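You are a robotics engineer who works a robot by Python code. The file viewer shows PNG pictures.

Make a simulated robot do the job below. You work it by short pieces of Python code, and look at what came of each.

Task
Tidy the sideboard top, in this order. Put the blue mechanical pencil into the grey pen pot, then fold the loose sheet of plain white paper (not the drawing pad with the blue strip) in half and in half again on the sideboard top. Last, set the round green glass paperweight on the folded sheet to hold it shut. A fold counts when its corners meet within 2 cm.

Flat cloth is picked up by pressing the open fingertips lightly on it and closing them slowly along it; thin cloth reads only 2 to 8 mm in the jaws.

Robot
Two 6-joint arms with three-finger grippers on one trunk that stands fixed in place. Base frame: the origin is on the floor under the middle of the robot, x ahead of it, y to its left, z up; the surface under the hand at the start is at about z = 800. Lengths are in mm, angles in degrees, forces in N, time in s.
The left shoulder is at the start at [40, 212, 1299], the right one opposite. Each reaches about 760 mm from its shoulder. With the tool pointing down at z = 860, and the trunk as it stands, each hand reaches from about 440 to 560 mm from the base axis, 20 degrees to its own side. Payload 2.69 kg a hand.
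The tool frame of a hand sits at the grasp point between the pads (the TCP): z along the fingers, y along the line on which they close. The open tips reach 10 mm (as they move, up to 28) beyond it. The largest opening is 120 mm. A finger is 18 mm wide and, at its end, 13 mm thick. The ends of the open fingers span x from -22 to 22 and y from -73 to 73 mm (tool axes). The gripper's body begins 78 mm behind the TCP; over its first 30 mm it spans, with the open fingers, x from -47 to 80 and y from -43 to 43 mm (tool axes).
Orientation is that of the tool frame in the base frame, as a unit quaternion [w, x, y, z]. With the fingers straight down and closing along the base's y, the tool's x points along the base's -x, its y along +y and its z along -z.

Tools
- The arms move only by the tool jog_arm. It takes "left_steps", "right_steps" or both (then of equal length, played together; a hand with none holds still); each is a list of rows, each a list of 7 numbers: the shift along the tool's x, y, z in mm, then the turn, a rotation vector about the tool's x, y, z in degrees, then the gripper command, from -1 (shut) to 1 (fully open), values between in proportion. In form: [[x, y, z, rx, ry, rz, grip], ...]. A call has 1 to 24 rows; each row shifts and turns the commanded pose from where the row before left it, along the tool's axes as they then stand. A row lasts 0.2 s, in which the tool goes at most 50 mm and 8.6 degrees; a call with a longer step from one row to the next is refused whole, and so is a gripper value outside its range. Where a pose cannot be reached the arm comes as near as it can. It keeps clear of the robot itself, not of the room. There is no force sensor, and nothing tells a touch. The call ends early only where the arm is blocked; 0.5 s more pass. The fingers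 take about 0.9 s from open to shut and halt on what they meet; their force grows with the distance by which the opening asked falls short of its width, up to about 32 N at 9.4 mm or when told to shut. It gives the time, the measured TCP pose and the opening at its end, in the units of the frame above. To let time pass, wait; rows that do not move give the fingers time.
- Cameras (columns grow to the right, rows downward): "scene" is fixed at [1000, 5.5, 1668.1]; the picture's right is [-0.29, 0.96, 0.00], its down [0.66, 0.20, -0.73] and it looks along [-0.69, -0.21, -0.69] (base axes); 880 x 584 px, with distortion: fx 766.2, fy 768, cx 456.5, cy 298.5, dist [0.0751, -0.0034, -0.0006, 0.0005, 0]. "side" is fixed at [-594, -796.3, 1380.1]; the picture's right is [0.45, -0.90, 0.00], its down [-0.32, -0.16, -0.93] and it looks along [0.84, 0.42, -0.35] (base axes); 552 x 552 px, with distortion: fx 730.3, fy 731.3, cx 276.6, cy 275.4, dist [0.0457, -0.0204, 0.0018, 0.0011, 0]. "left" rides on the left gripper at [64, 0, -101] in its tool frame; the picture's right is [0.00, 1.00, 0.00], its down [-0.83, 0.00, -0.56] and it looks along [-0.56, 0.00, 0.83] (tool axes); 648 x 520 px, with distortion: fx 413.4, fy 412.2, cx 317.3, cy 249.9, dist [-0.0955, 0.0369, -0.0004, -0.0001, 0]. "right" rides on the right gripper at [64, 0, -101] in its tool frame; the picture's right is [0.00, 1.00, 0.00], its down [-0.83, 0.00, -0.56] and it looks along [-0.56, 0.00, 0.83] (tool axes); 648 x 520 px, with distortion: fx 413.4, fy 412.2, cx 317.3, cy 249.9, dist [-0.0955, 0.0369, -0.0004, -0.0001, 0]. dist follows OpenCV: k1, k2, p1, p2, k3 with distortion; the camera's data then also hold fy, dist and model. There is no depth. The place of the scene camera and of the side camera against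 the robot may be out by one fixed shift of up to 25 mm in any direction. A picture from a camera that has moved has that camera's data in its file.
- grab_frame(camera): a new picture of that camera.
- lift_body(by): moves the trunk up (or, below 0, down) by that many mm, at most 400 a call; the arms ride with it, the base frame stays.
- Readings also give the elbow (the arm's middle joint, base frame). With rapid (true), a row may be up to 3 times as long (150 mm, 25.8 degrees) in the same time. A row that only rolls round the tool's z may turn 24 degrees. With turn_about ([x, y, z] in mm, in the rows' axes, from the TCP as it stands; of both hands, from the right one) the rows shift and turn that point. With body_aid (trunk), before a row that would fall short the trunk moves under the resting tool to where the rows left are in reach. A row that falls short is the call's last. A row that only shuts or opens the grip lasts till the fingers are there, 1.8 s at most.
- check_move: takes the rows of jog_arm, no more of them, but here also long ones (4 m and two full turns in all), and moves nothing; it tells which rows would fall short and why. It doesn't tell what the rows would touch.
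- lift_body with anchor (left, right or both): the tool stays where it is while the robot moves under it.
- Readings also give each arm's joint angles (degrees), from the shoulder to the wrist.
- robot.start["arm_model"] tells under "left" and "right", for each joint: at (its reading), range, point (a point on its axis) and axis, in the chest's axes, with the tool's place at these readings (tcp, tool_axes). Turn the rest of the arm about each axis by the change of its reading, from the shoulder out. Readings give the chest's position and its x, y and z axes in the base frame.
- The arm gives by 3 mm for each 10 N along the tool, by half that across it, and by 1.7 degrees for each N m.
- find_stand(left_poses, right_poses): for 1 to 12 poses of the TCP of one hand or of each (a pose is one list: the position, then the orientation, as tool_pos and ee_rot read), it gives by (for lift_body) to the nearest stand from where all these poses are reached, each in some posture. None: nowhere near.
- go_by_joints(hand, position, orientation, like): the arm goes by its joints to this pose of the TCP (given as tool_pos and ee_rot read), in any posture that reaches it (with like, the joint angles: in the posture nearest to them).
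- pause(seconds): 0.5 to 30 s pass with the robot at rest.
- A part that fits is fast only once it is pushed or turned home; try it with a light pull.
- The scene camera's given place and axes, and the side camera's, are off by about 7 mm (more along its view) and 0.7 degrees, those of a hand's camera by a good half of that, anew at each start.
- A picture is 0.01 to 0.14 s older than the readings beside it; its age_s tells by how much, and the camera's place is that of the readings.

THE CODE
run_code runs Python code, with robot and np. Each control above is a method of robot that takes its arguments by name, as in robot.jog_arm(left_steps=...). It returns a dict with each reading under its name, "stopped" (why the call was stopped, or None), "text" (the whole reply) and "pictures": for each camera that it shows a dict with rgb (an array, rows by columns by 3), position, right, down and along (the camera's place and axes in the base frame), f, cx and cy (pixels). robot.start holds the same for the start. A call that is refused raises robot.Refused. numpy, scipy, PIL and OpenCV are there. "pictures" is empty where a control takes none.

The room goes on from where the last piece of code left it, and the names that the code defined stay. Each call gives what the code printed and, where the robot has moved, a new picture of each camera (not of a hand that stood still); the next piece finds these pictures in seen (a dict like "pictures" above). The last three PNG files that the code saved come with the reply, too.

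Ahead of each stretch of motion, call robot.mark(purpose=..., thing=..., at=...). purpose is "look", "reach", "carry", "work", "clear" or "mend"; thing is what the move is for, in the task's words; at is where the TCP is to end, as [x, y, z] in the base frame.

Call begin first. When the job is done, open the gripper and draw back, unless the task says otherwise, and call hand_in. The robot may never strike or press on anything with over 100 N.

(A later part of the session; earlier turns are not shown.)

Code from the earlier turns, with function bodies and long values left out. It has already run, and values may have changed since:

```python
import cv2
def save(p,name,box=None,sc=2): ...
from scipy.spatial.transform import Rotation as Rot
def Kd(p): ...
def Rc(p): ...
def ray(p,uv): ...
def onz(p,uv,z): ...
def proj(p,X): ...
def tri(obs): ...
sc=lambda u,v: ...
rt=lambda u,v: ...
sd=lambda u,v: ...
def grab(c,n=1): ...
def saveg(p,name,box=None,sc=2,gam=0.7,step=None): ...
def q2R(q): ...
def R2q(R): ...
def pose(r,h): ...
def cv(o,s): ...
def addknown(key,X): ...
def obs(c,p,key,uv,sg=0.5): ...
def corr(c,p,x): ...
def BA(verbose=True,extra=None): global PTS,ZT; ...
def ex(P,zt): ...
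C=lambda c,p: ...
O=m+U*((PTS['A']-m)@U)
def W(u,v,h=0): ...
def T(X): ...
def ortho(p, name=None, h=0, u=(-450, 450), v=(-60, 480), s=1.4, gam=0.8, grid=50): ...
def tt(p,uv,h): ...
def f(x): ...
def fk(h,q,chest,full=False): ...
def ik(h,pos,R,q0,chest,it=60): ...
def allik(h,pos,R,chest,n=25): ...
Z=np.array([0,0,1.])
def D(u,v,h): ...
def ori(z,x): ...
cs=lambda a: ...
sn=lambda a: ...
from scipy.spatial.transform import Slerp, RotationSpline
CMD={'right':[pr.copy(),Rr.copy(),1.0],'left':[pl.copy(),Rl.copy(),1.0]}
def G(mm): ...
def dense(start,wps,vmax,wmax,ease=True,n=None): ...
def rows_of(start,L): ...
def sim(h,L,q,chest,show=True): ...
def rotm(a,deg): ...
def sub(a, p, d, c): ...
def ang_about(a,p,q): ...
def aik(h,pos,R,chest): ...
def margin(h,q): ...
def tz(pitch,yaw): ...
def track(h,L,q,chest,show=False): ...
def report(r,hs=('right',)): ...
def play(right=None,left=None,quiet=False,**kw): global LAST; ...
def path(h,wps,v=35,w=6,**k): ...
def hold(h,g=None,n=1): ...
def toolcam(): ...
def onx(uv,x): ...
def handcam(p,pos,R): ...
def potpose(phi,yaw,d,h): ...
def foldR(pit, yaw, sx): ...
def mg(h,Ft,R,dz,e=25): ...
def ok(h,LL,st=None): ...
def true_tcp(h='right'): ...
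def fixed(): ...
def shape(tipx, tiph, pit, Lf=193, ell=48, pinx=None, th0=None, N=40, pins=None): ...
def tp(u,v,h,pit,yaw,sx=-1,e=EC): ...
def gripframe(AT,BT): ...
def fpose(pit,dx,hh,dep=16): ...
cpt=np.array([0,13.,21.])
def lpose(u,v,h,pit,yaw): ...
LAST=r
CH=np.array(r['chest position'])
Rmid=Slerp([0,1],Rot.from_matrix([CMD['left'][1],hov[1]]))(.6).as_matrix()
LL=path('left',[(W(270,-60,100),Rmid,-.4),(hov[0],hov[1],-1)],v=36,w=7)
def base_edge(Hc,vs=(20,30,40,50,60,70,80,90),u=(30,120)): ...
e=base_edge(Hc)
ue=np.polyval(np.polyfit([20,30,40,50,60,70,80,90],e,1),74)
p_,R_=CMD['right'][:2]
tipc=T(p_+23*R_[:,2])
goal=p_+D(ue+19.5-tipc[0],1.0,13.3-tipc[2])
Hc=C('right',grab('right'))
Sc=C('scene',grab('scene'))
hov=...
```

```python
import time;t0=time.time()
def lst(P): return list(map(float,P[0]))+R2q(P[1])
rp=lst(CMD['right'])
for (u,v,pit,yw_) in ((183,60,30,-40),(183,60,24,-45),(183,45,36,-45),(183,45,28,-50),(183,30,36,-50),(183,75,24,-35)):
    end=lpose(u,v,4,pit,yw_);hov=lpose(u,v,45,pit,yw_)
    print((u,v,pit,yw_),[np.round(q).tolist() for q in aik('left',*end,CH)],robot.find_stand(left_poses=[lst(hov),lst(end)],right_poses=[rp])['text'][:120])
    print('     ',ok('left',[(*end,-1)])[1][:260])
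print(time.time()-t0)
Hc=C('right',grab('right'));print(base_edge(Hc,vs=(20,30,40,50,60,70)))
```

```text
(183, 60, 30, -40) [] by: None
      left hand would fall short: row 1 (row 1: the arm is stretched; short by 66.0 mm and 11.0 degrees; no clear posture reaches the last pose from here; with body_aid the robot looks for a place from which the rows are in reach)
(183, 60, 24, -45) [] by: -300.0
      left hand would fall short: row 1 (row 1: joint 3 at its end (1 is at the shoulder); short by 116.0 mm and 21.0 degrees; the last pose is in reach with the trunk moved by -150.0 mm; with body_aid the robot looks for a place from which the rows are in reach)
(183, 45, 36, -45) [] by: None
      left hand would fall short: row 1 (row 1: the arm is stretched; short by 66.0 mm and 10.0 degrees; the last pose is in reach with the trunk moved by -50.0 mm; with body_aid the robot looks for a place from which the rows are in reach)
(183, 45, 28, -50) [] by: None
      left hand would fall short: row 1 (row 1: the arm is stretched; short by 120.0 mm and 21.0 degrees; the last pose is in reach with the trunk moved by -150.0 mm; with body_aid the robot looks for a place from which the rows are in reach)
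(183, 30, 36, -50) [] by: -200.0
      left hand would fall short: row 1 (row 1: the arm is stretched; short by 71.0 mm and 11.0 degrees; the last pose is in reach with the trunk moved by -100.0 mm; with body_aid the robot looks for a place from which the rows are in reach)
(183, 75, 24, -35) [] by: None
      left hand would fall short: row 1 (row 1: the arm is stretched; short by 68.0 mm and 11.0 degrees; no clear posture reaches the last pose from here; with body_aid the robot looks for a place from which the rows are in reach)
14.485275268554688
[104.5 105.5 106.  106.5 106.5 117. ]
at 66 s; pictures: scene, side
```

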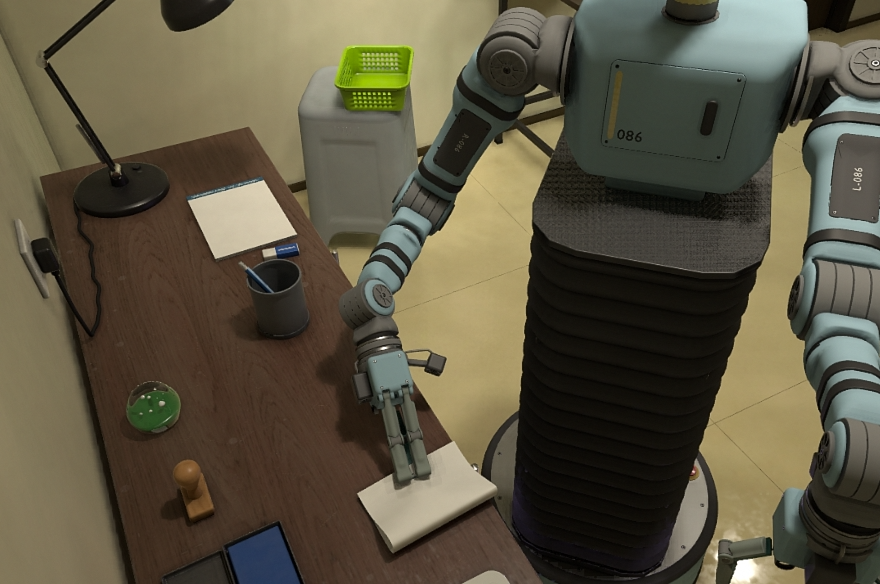

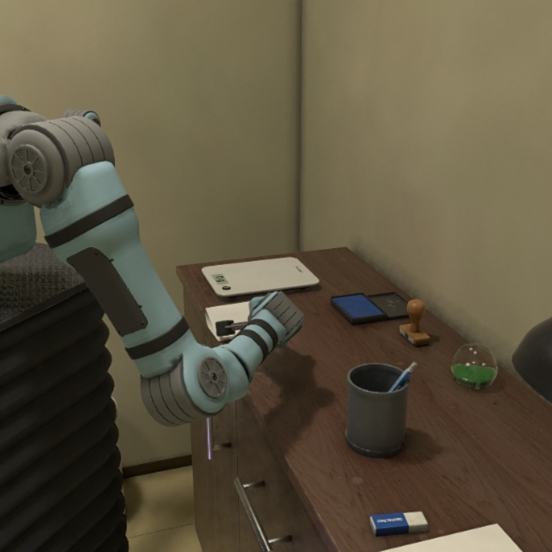

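```python
Hc=C('right',grab('right'));ortho(Hc,'c.png',h=1.5,u=(40,220),v=(-20,180),s=4,grid=20);saveg(Hc,'a.png',(150,0,450,400),2.5,gam=1)
for j3 in (22,35,50):
  for j0 in (40,45,50,55,60):
    row=[]
    for j1 in (-15,-17,-19,-21):
        qq=np.array([j0,j1,0,j3,45,-60,0.]);q0=np.array(LAST['left_joint angles'])
        LL=[(*fk('left',q0+(qq-q0)*a,CH),0) for a in (.5,1)]
        g,t=ok('left',LL);row.append('ok' if g else t.split('row')[2].split(';')[0][-22:])
    print(j3,j0,row)
```

```text
22 40 ['ok', " meet the robot's body", " meet the robot's body", " meet the robot's body"]
22 45 ['ok', 'ok', " meet the robot's body", " meet the robot's body"]
22 50 ['ok', 'ok', 'ok', " meet the robot's body"]
22 55 ['ok', 'ok', 'ok', " meet the robot's body"]
22 60 ['ok', 'ok', 'ok', 'ok']
35 40 ['ok', " meet the robot's body", " meet the robot's body", " meet the robot's body"]
35 45 ['ok', 'ok', " meet the robot's body", " meet the robot's body"]
35 50 ['ok', 'ok', 'ok', " meet the robot's body"]
35 55 ['ok', 'ok', 'ok', " meet the robot's body"]
35 60 ['ok', 'ok', 'ok', 'ok']
50 40 ['ok', " meet the robot's body", " meet the robot's body", " meet the robot's body"]
50 45 ['ok', 'ok', " meet the robot's body", " meet the robot's body"]
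50 50 ['ok', 'ok', 'ok', " meet the robot's body"]
50 55 ['ok', 'ok', 'ok', " meet the robot's body"]
50 60 ['ok', 'ok', 'ok', 'ok']
at 70 s; pictures: scene, side, c.png, a.png
```

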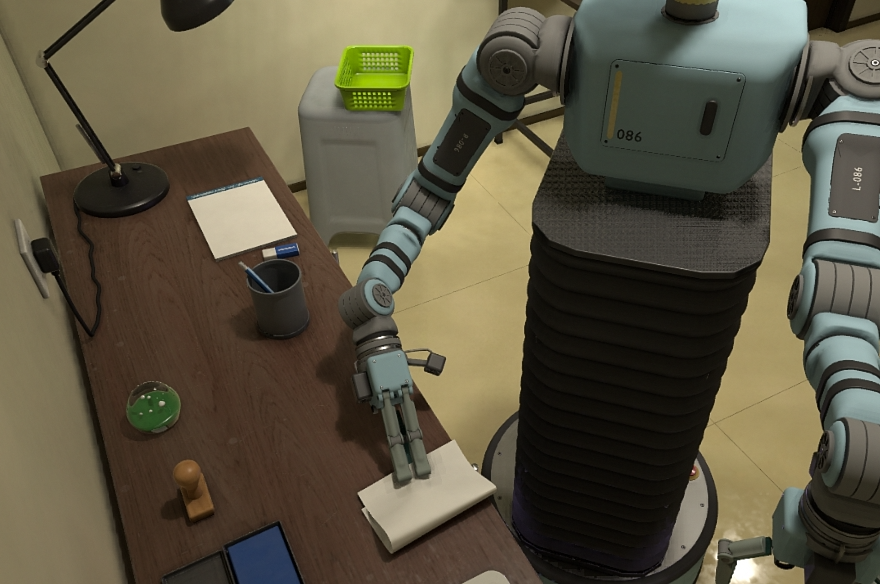

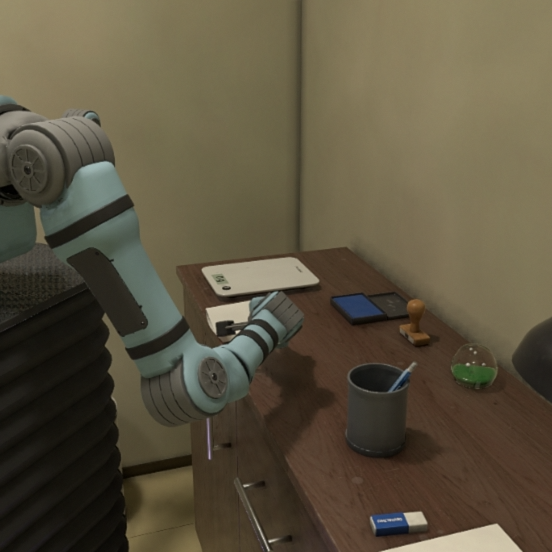

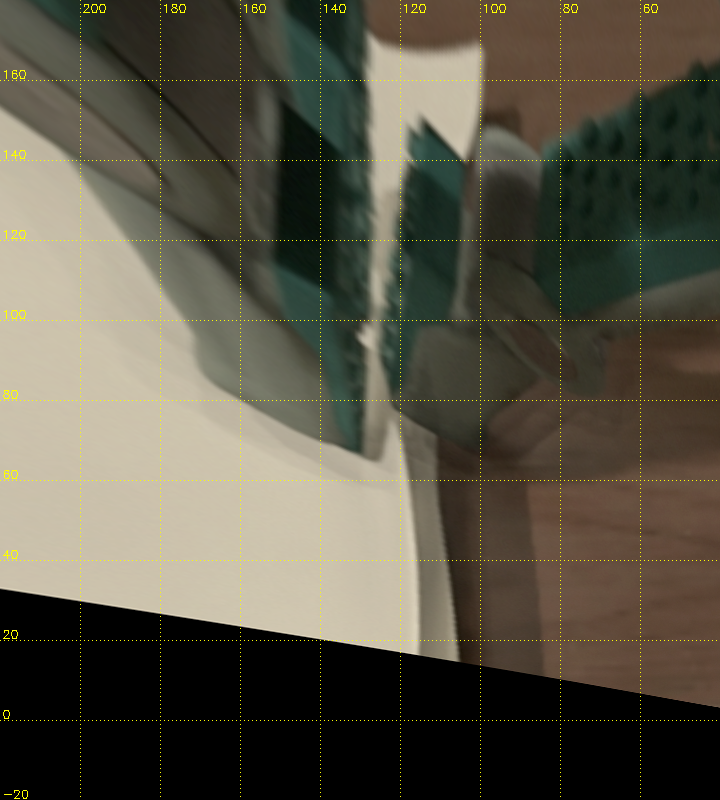

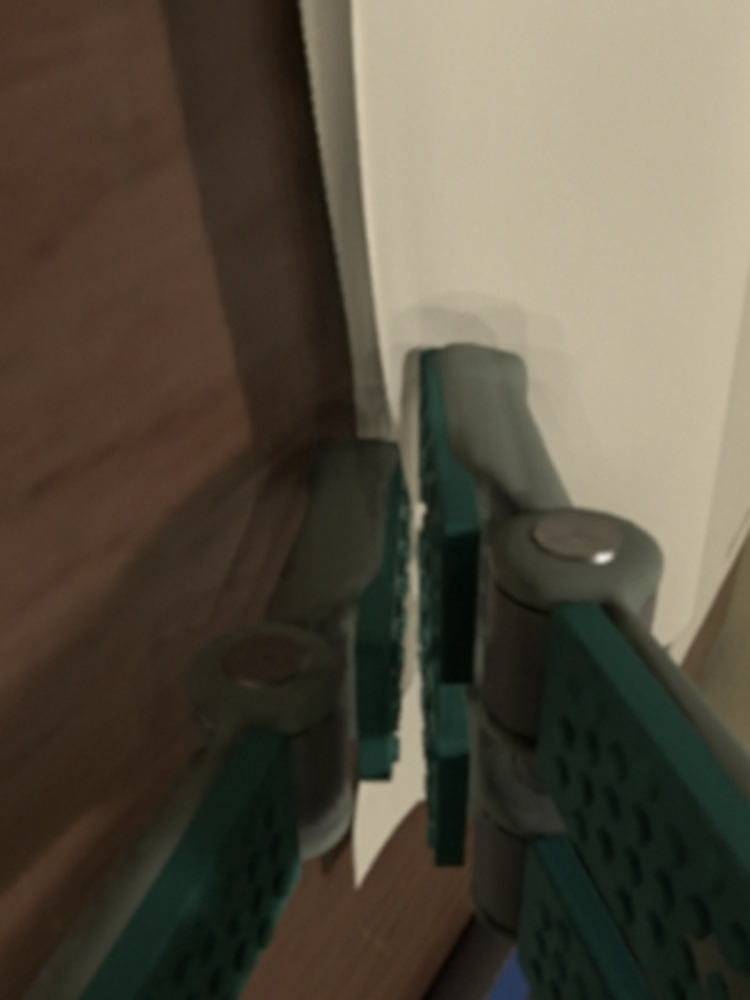

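```python
Sc=C('scene',grab('scene'));saveg(Sc,'a.png',(345,425,510,560),7,step=20,gam=.9)
def lm(q): return min(q[1]+np.interp(q[0],[30,40,45,50,55,60,70],[12,15.3,17.3,19.2,20,21.2,22]),(q[3]-18)/4,margin('left',q)+1)
for dz in (0,-40,-70,-100):
    ch=CH+Z*dz;qr=min(aik('right',*CMD['right'][:2],ch),key=lambda a:abs(a-LAST['right_joint angles']).sum())
    print('trunk',dz-100,'right',qr,'elbow',T(fk('right',qr,ch,True)[2][2][0]))
    for (u,v) in ((180,40),(180,60),(200,45),(200,60),(200,75)):
        best=None
        for pit in range(42,19,-2):
            c=[]
            for yw_ in range(-55,-9,3):
                a=aik('left',*lpose(u,v,3,pit,yw_),ch);b=aik('left',*lpose(u,v,50,pit,yw_),ch)
                if a and b: c.append((round(min(lm(a[-1]),lm(b[-1])),1),yw_,np.round(a[-1]).tolist()))
            if c and max(c)[0]>.7: best=(pit,max(c));break
        print('   ',u,v,best)
```

```text
trunk -100 right [ -1.8  27.6   0.   96.3  69.5 -45.3  37.4] elbow [-275.  -131.3  139.4]
    180 40 None
    180 60 None
    200 45 None
    200 60 None
    200 75 None
trunk -140 right [ -1.5  31.6   0.  104.3  65.9 -47.9  48.3] elbow [-286.4 -117.9  109.5]
    180 40 None
    180 60 None
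    200 45 None
    200 60 None
    200 75 None
trunk -170 right [ -0.6  34.8   0.  109.6  64.3 -50.1  55.7] elbow [-293.2 -105.2   88.9]
    180 40 (28, (np.float64(1.0), -46, [54.0, -17.0, 0.0, 26.0, 53.0, -73.0, -1.0]))
    180 60 None
    200 45 (34, (np.float64(1.2), -43, [57.0, -18.0, 0.0, 26.0, 47.0, -72.0, 5.0]))
    200 60 (24, (np.float64(1.0), -37, [52.0, -16.0, 0.0, 27.0, 58.0, -65.0, 0.0]))
    200 75 None
trunk -200 right [  1.   38.2   0.  114.1  63.4 -52.3  62.6] elbow [-298.5  -90.8   70. ]
    180 40 (32, (np.float64(0.9), -49, [57.0, -18.0, 0.0, 31.0, 48.0, -80.0, 6.0]))
    180 60 (22, (np.float64(1.0), -43, [56.0, -17.0, 0.0, 25.0, 60.0, -71.0, -1.0]))
    200 45 (40, (np.float64(1.0), -46, [62.0, -19.0, 0.0, 27.0, 40.0, -78.0, 11.0]))
    200 60 (30, (np.float64(0.8), -40, [55.0, -18.0, 0.0, 33.0, 48.0, -73.0, 10.0]))
    200 75 (24, (np.float64(1.0), -37, [56.0, -18.0, 0.0, 25.0, 57.0, -65.0, 3.0]))
at 73 s; pictures: a.png
```

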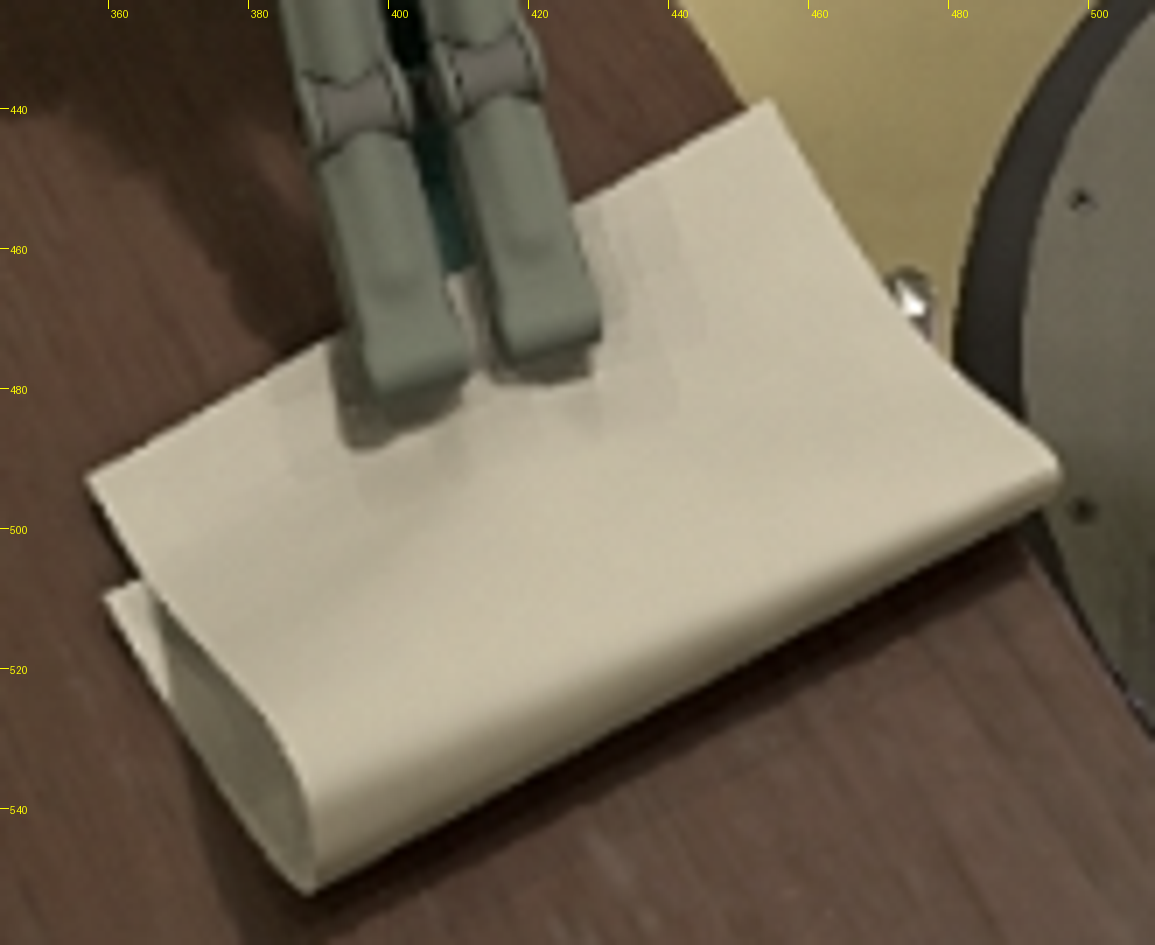

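```python
p_,R_=CMD['right'][:2];goal=p_+D(28,0,32)
robot.mark(purpose='mend',thing='sheet of white paper',at=goal.tolist())
r=play(path('right',[(p_+D(4,0,14),None),(goal,None)],n=5))
robot.mark(purpose='reach',thing='sheet of white paper',at=lpose(195,60,65,27,-41)[0].tolist())
z0=CH[2];r=robot.lift_body(by=-100,anchor='right');LAST=r
CH=np.array(r['chest position']);print(CH)
CMD['left'][0]=CMD['left'][0]+Z*(CH[2]-z0)
report(r,('right','left'))
hov=lpose(193,56,68,27,-41)
sl=Slerp([0,1],Rot.from_matrix([CMD['left'][1],hov[1]]))
for a,b,hh in ((.45,.8,55),(.55,.85,50),(.35,.75,45)):
    LL=path('left',[(W(390,-120,hh),sl(a).as_matrix(),-.2),(W(285,-35,88),sl(b).as_matrix(),-1),(hov[0],hov[1],-1)],v=38,w=7.5)
    q2,o=track('left',LL,LAST['left_joint angles'],CH);g=ok('left',LL+[(*lpose(195,58,3,27,-41),-1)]);print(len(LL),o[:,7].min(),g[1][:200])
    if g[0]: break
print(np.array([np.r_[T(p+R@cpt),T(p+R@np.array([0,43,-78]))] for p,R,_ in LL]))
```

```text
right t 74.0 uvh [113.9  71.6  56.4] err(uvh) [ 0.8  1.6 -0. ] rot err [0.1 0.1 0.2] gap 0.8 q [3.3, 24.8, 0.0, 99.8, 61.5, -51.2, 45.8] stopped None
[  -0.2   -0.9 1101.5]
right t 76.2 uvh [114.9  71.8  56.6] err(uvh) [1.8 1.7 0.2] rot err [0.2 0.2 0.1] gap 1.8 q [9.1, 32.6, 0.0, 114.9, 58.4, -61.8, 66.5] stopped None
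left t 76.2 uvh [ 470.7 -180.2   13.9] err(uvh) [ 2.3 -0.6 -2.9] rot err [0. 0. 0.] gap 119.9 q [63.3, 0.0, 0.0, 42.2, 0.0, -105.5, -0.1] stopped None
13 4.063610303737846 every row is in reach
[[ 469.  -182.3   -0.2  494.1 -207.8   96.9]
 [ 450.2 -167.8    8.   482.7 -201.6  100.1]
 [ 429.6 -151.6   16.2  469.  -193.4  102.2]
 [ 407.4 -133.9   24.5  453.2 -183.1  103.2]
 [ 383.9 -115.1   33.1  435.  -170.6  103.8]
 [ 357.6  -94.1   43.4  412.7 -154.6  106.6]
 [ 329.2  -71.2   53.8  387.8 -136.1  109. ]
 [ 300.5  -47.1   61.8  362.1 -115.9  108.5]
 [ 273.3  -23.1   64.9  337.   -94.9  103.3]
 [ 247.4    1.1   66.   312.4  -72.6   98.1]
 [ 221.9   26.2   67.   287.9  -49.2   92.7]
 [ 203.    45.5   67.7  269.6  -30.8   88.5]
 [ 193.    56.    68.   259.8  -20.9   86.2]]
at 76 s; pictures: scene, right, left, side
```

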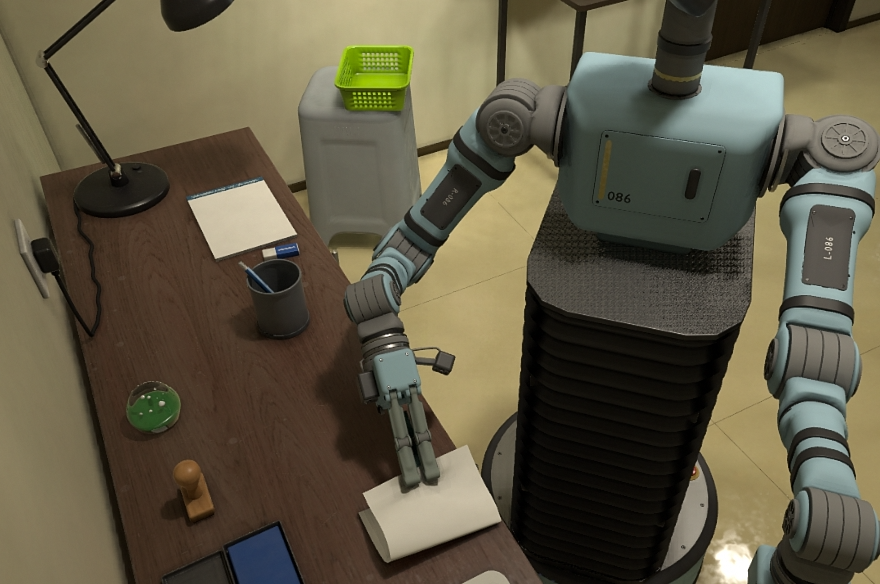

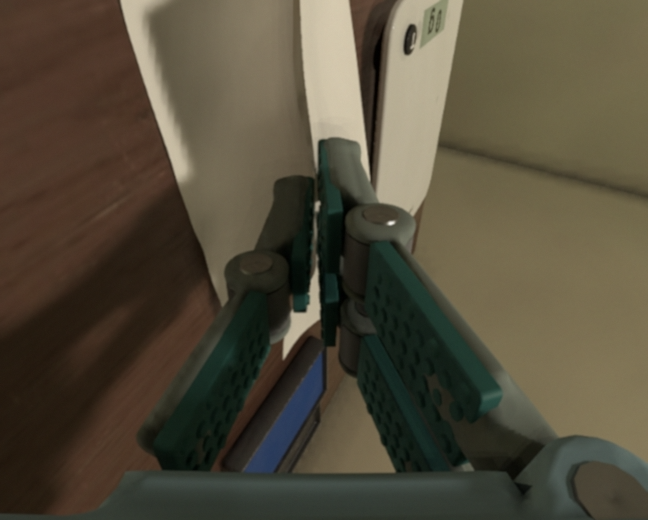

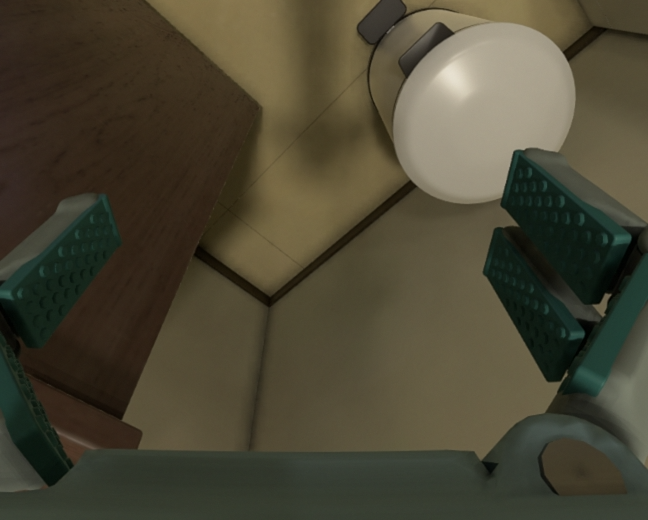

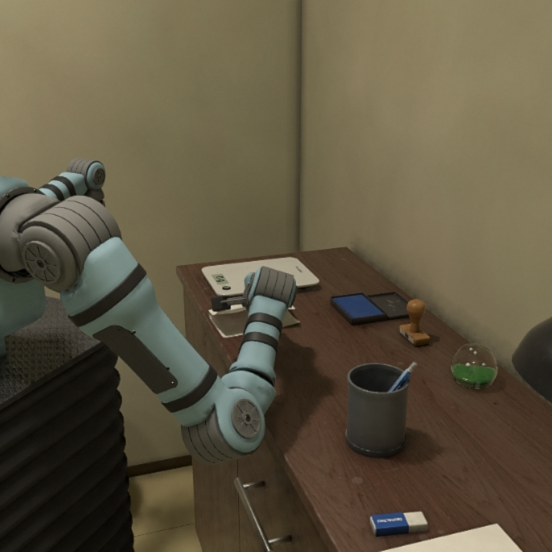

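```python
CH=np.array([0.5,-0.8,1097.6]);CMD['left'][0]=np.array([552.2,211.9,810.4])
LL=path('left',[(W(390,-120,55),sl(.45).as_matrix(),-.2),(W(285,-35,88),sl(.8).as_matrix(),-1),(hov[0],hov[1],-1)],v=38,w=7.5)
robot.mark(purpose='reach',thing='sheet of white paper',at=hov[0].tolist())
r=play(left=LL)
Hc=C('right',grab('right'));Sc,Sd=fixed()
print(base_edge(Hc,u=(50,150)))
saveg(Sc,'a.png',(345,435,510,575),7,step=20,gam=.9)
saveg(Sd,'b.png',(195,285,315,350),9,step=20,gam=.9)
ortho(Hc,'c.png',h=1.5,u=(60,240),v=(-20,180),s=4,grid=20)
```

```text
left t 79.3 uvh [200.8  46.   87.3] err(uvh) [-0.6 -0.4 -1.8] rot err [ 0.4  0.2 -0.2] gap 0.2 q [52.9, -19.2, 0.0, 49.7, 47.4, -82.2, 20.2] stopped None
[125.  124.5 124.  124.  123.5 123.  123.  123.5]
at 79 s; pictures: scene, left, side, a.png, b.png, c.png
```

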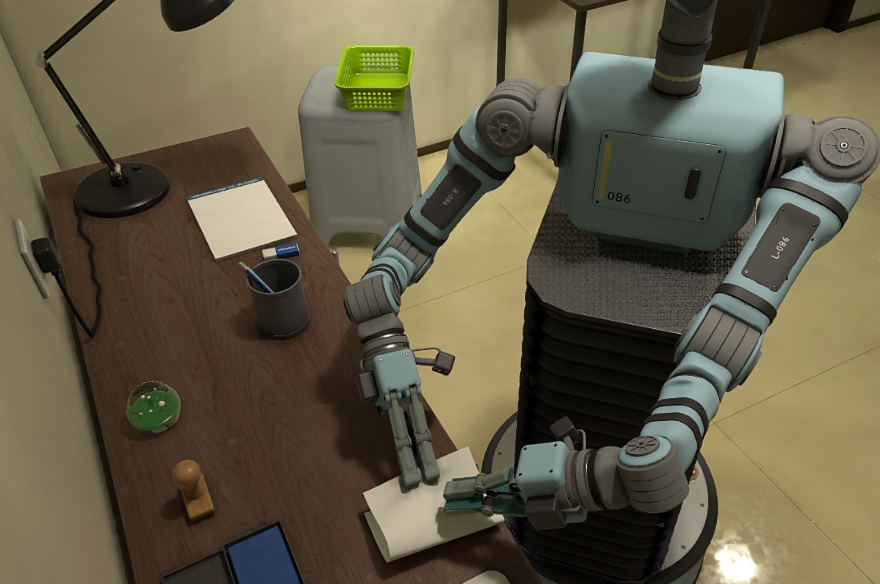

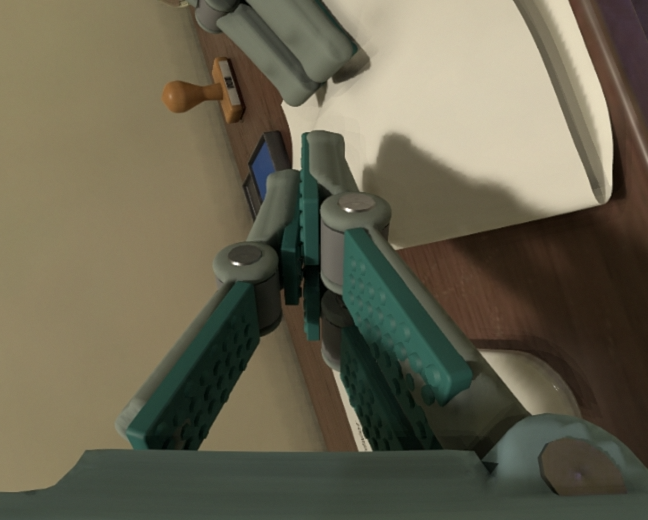

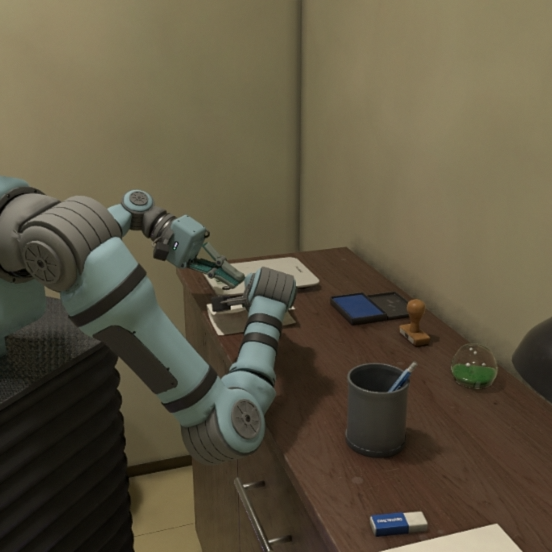

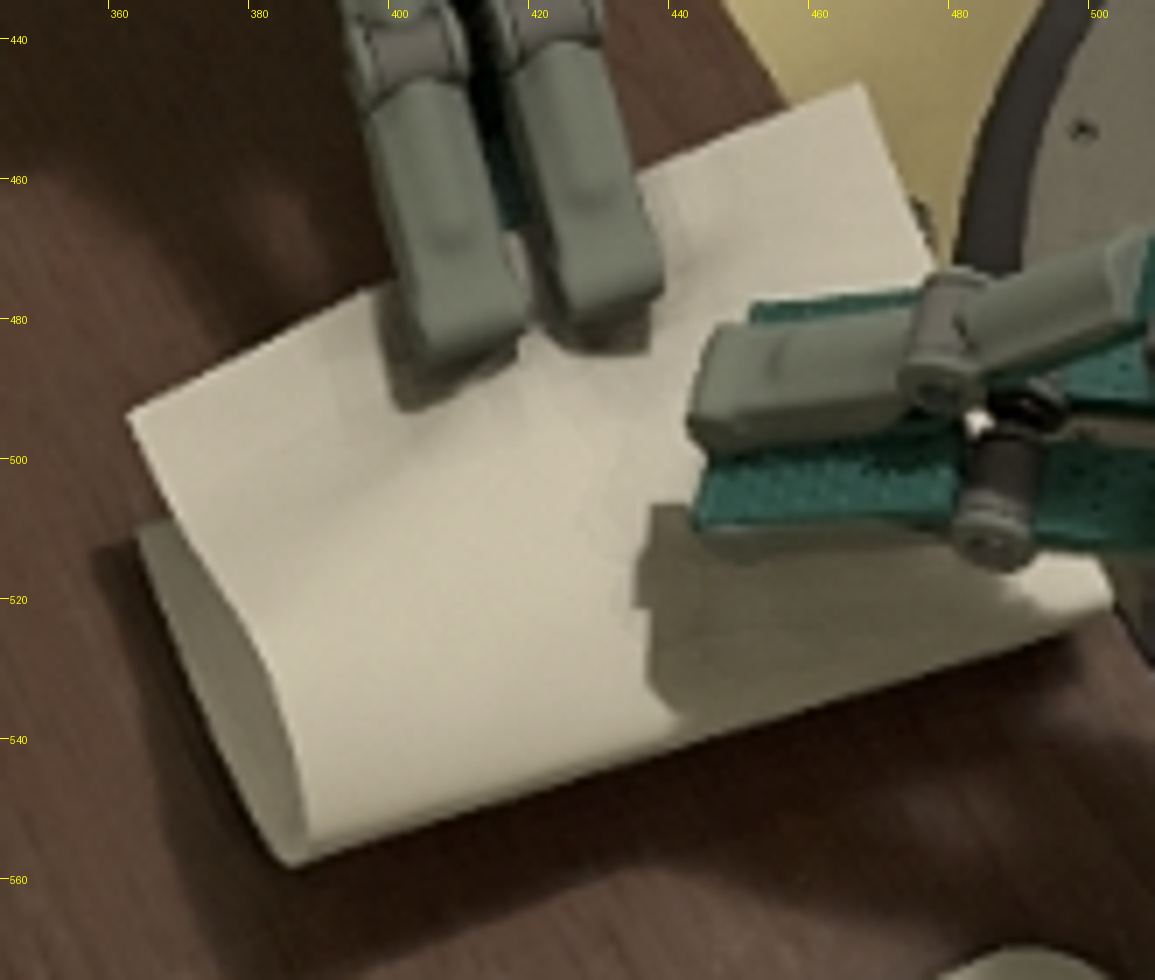

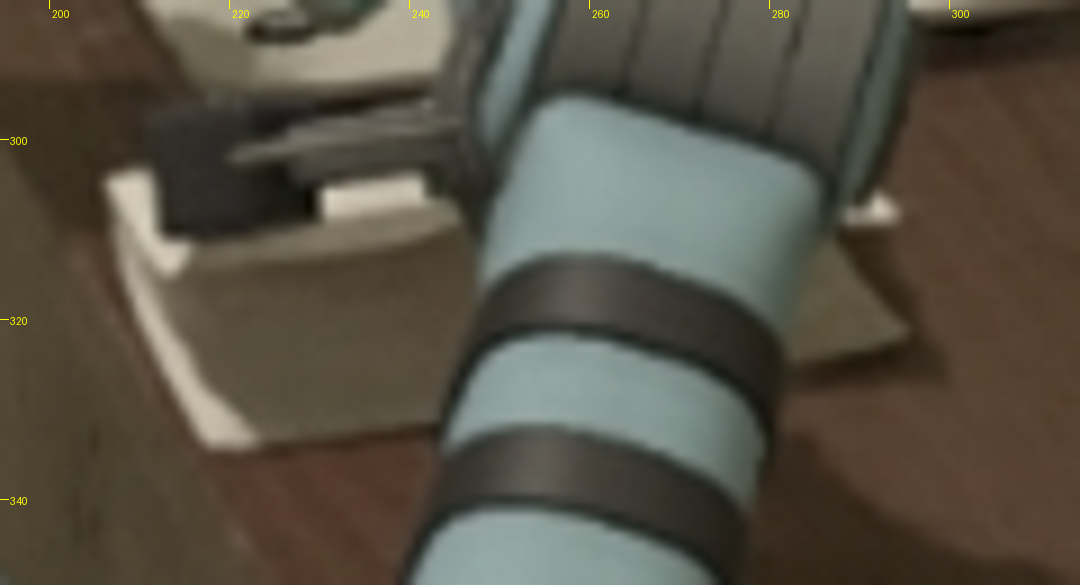

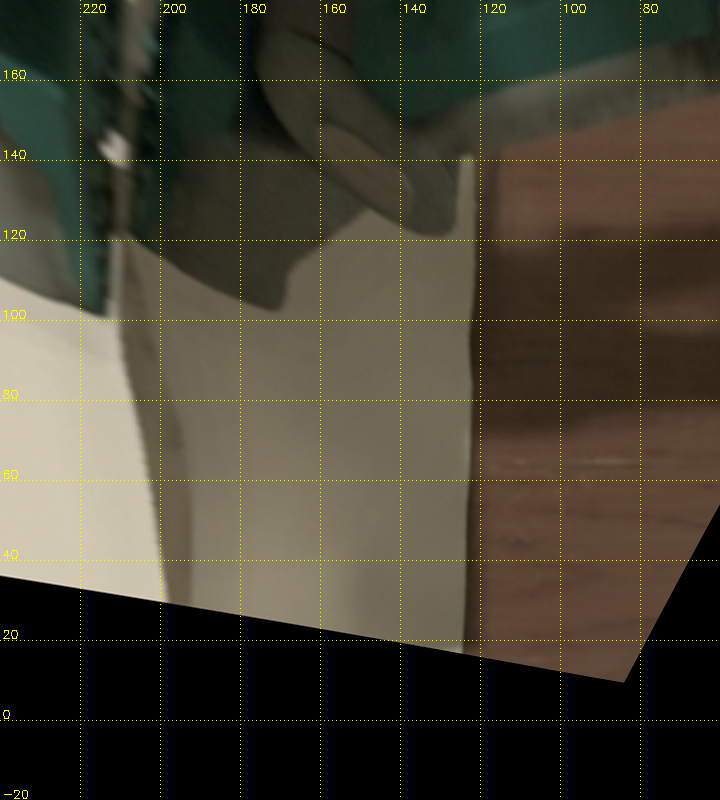

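```python
fa=cv((345,435),7);fb=cv((195,285),9);Lc=C('left',seen['left'])
for k,o in {'D':[(Sc,fa(134,530)),(Sd,fb(911,332))],'A':[(Sc,fa(125,414)),(Sd,fb(903,216))],'B':[(Sc,fa(860,83)),(Sd,fb(172,279))],'foldnear':[(Sc,fa(1112,603)),(Sd,fb(104,180)),(Lc,(608,200))]}.items():
    X,e=tri(o);print(k,T(X),e)
print('C',[tt(Sd,fb(206,449),h) for h in (1.5,4,7)])
print(base_edge(C('right',grab('right')),u=(50,150)))
Lc=C('left',grab('left'));saveg(Lc,'a.png',(260,0,648,290),3,gam=1,step=20)
Sc=C('scene',grab('scene'));saveg(Sc,'b.png',(345,435,510,575),7,step=20,gam=.9)
```

```text
D [118.1 150.2   9.1] [0.0, 0.0]
A [113.6 147.   37.5] [0.3, 0.3]
B [117.   -2.1  43.3] [2.6, 2.6]
foldnear [218.7   4.5  20.4] [1.6, 1.6, 1.8]
C [array([126.5,   3. ,   1.5]), array([121.4,   1.9,   4. ]), array([115.4,   0.5,   7. ])]
[111.  111.  111.  111.  111.  111.  111.5 112. ]
at 83 s; pictures: a.png, b.png
```

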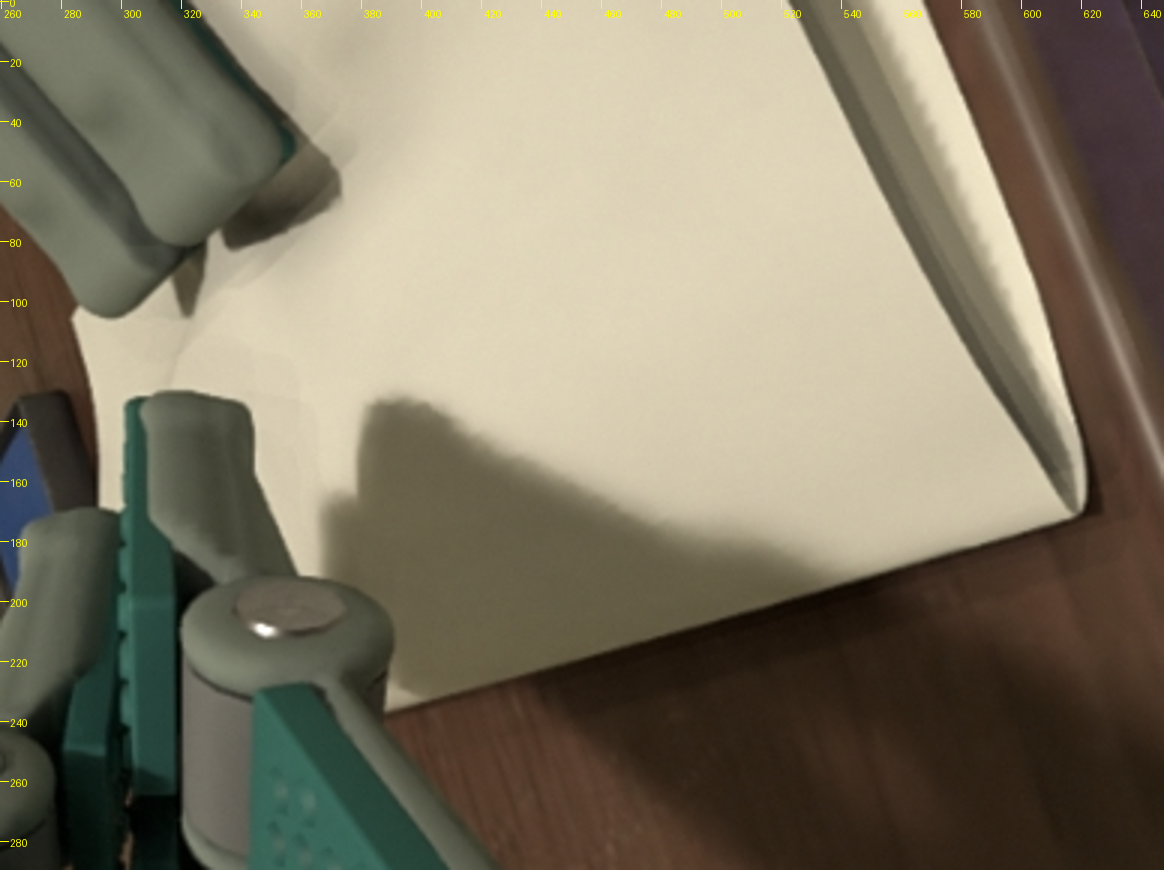

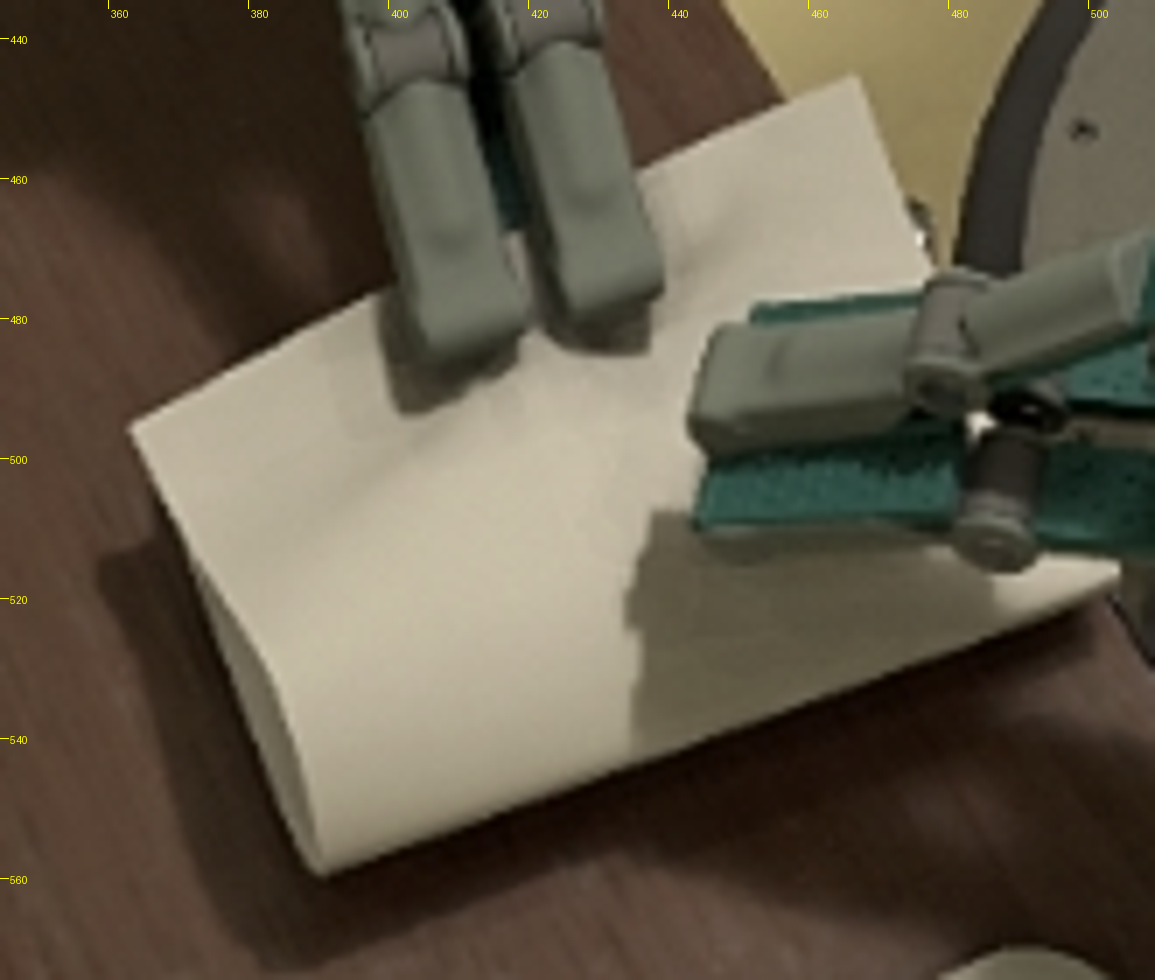

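```python
p_,R_=CMD['right'][:2];goal=p_+D(-6,1,-27)
LR=[(p_+(goal-p_)*a,R_,-1) for a in (.3,.6,.85,1)]
LL=[(*lpose(u,v,h,27,yw_),-1) for u,v,h,yw_ in ((196,58,54,-40.5),(199,60,38,-40),(201,61,24,-39.5),(202,62,13,-39),(203,62,6,-39),(203,62,2.5,-39))]
g=ok('left',LL);print(g)
if g[0]:
    robot.mark(purpose='work',thing='sheet of white paper',at=LL[-1][0].tolist())
    r=play(LR,LL)
    Sc=C('scene',grab('scene'));saveg(Sc,'b.png',(345,435,510,575),7,step=20,gam=.9)
```

```text
(True, 'every row is in reach')
right t 87.0 uvh [108.3  71.7  29. ] err(uvh) [ 1.2  0.7 -0.4] rot err [0.1 0.  0.1] gap 1.9 q [5.8, 31.6, 0.0, 111.7, 59.4, -57.6, 61.3] stopped None
left t 87.0 uvh [211.2  52.   22.9] err(uvh) [ 0.2 -0.1 -0.7] rot err [-0.4 -0.1  0.1] gap 0.2 q [54.8, -17.1, 0.0, 30.3, 53.2, -69.7, 6.2] stopped None
at 87 s; pictures: scene, right, left, side, b.png
```

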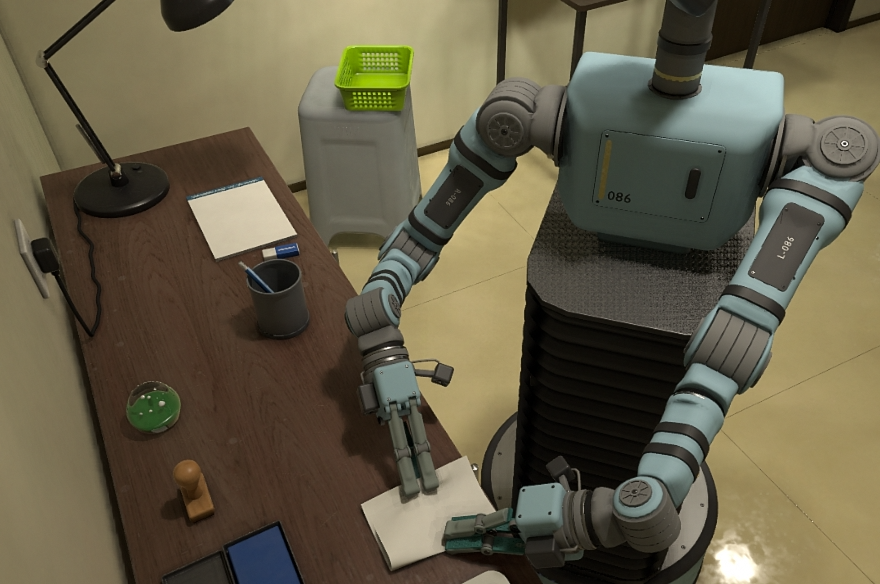

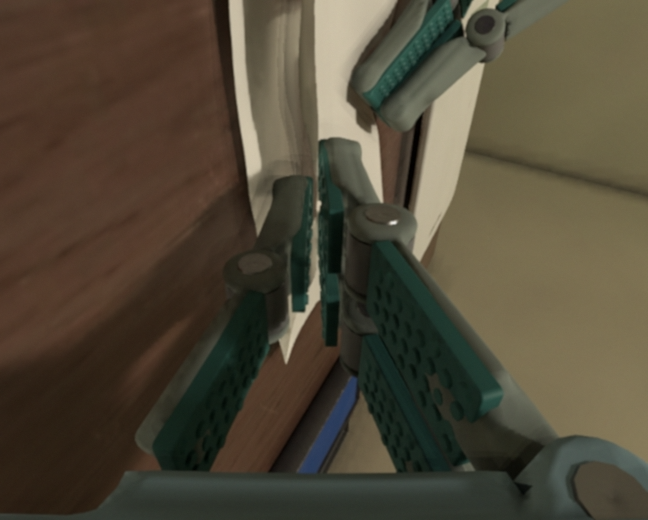

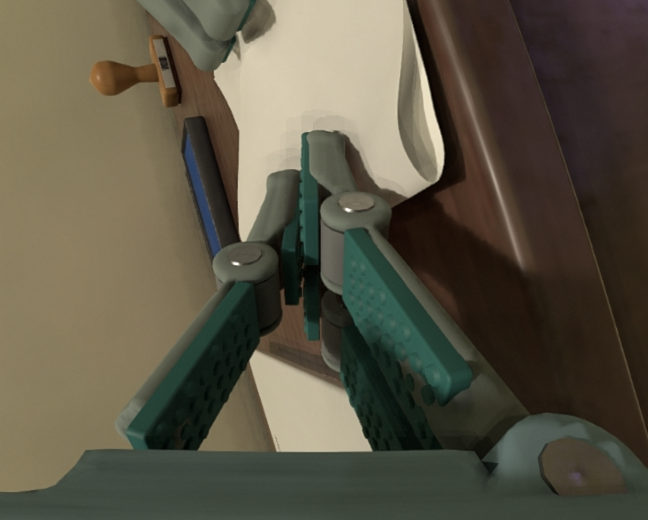

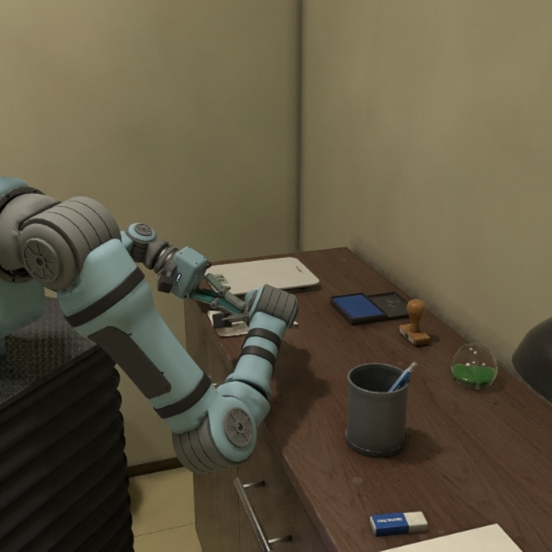

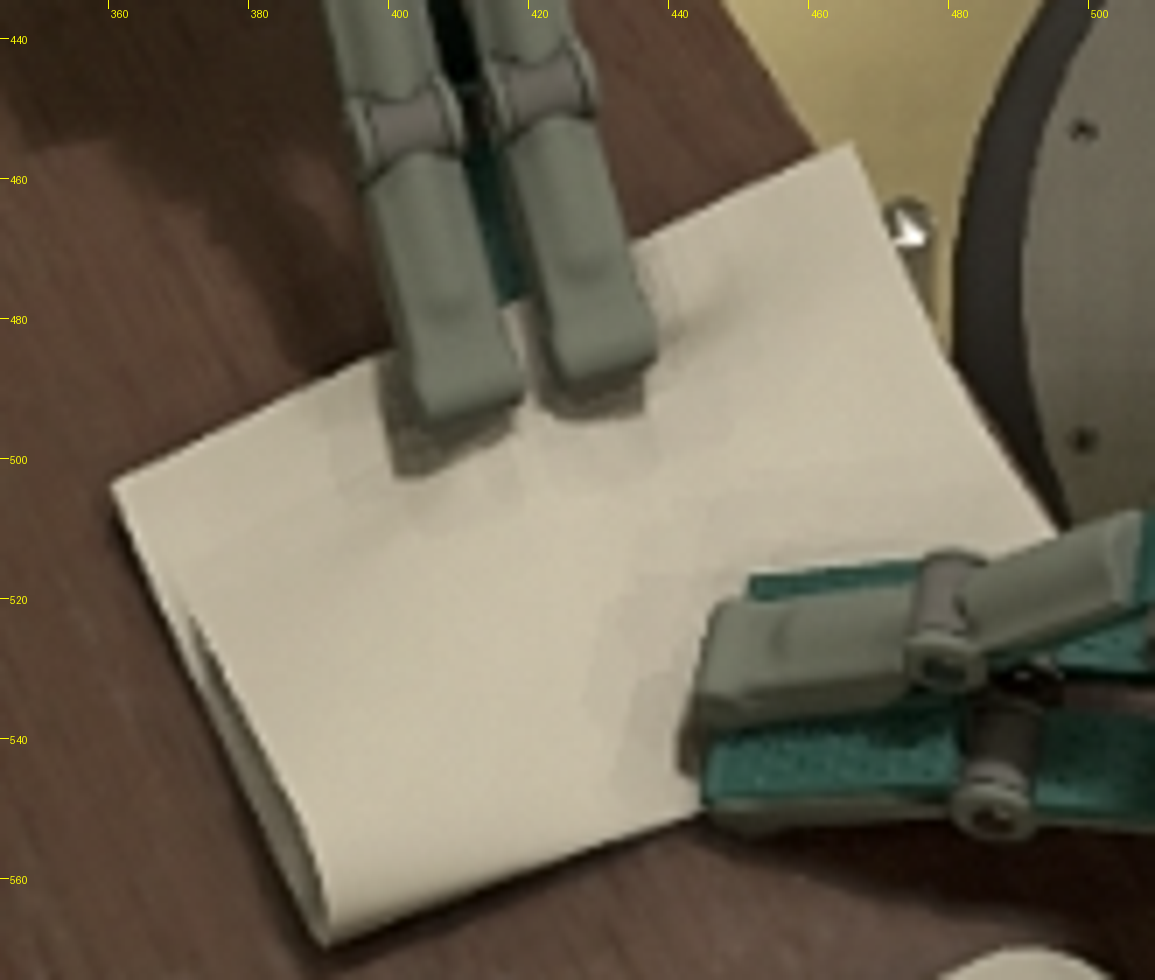

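```python
robot.mark(purpose='work',thing='sheet of white paper',at=lpose(203,62,-.5,27,-39)[0].tolist())
r=play(left=[(*lpose(203,62,1,27,-39),-1),(*lpose(203,62,-.5,27,-39),-1)])
print(T(fk('left',r['left_joint angles'],CH)[0]-CMD['left'][0]+O))
Hc=C('right',grab('right'));print(base_edge(Hc,u=(50,150),vs=(20,30,40,50,60,70)))
Sc=C('scene',grab('scene'));saveg(Sc,'b.png',(345,435,510,575),7,step=20,gam=.9)
Lc=C('left',grab('left'));saveg(Lc,'a.png',(200,0,500,290),3.5,gam=1,step=20)
saveg(Hc,'c.png',(200,0,500,390),3,gam=1,step=20)
```

```text
left t 87.7 uvh [211.4  51.8  22.8] err(uvh) [ 0.3 -0.2  2.2] rot err [-0.6 -0.1  0.1] gap 0.2 q [54.8, -17.0, 0.0, 30.0, 53.6, -69.6, 5.9] stopped None
[-0.4  1.5 -0.6]
[119.  117.  115.  114.  113.5 113.5]
at 88 s; pictures: scene, side, b.png, a.png, c.png
```

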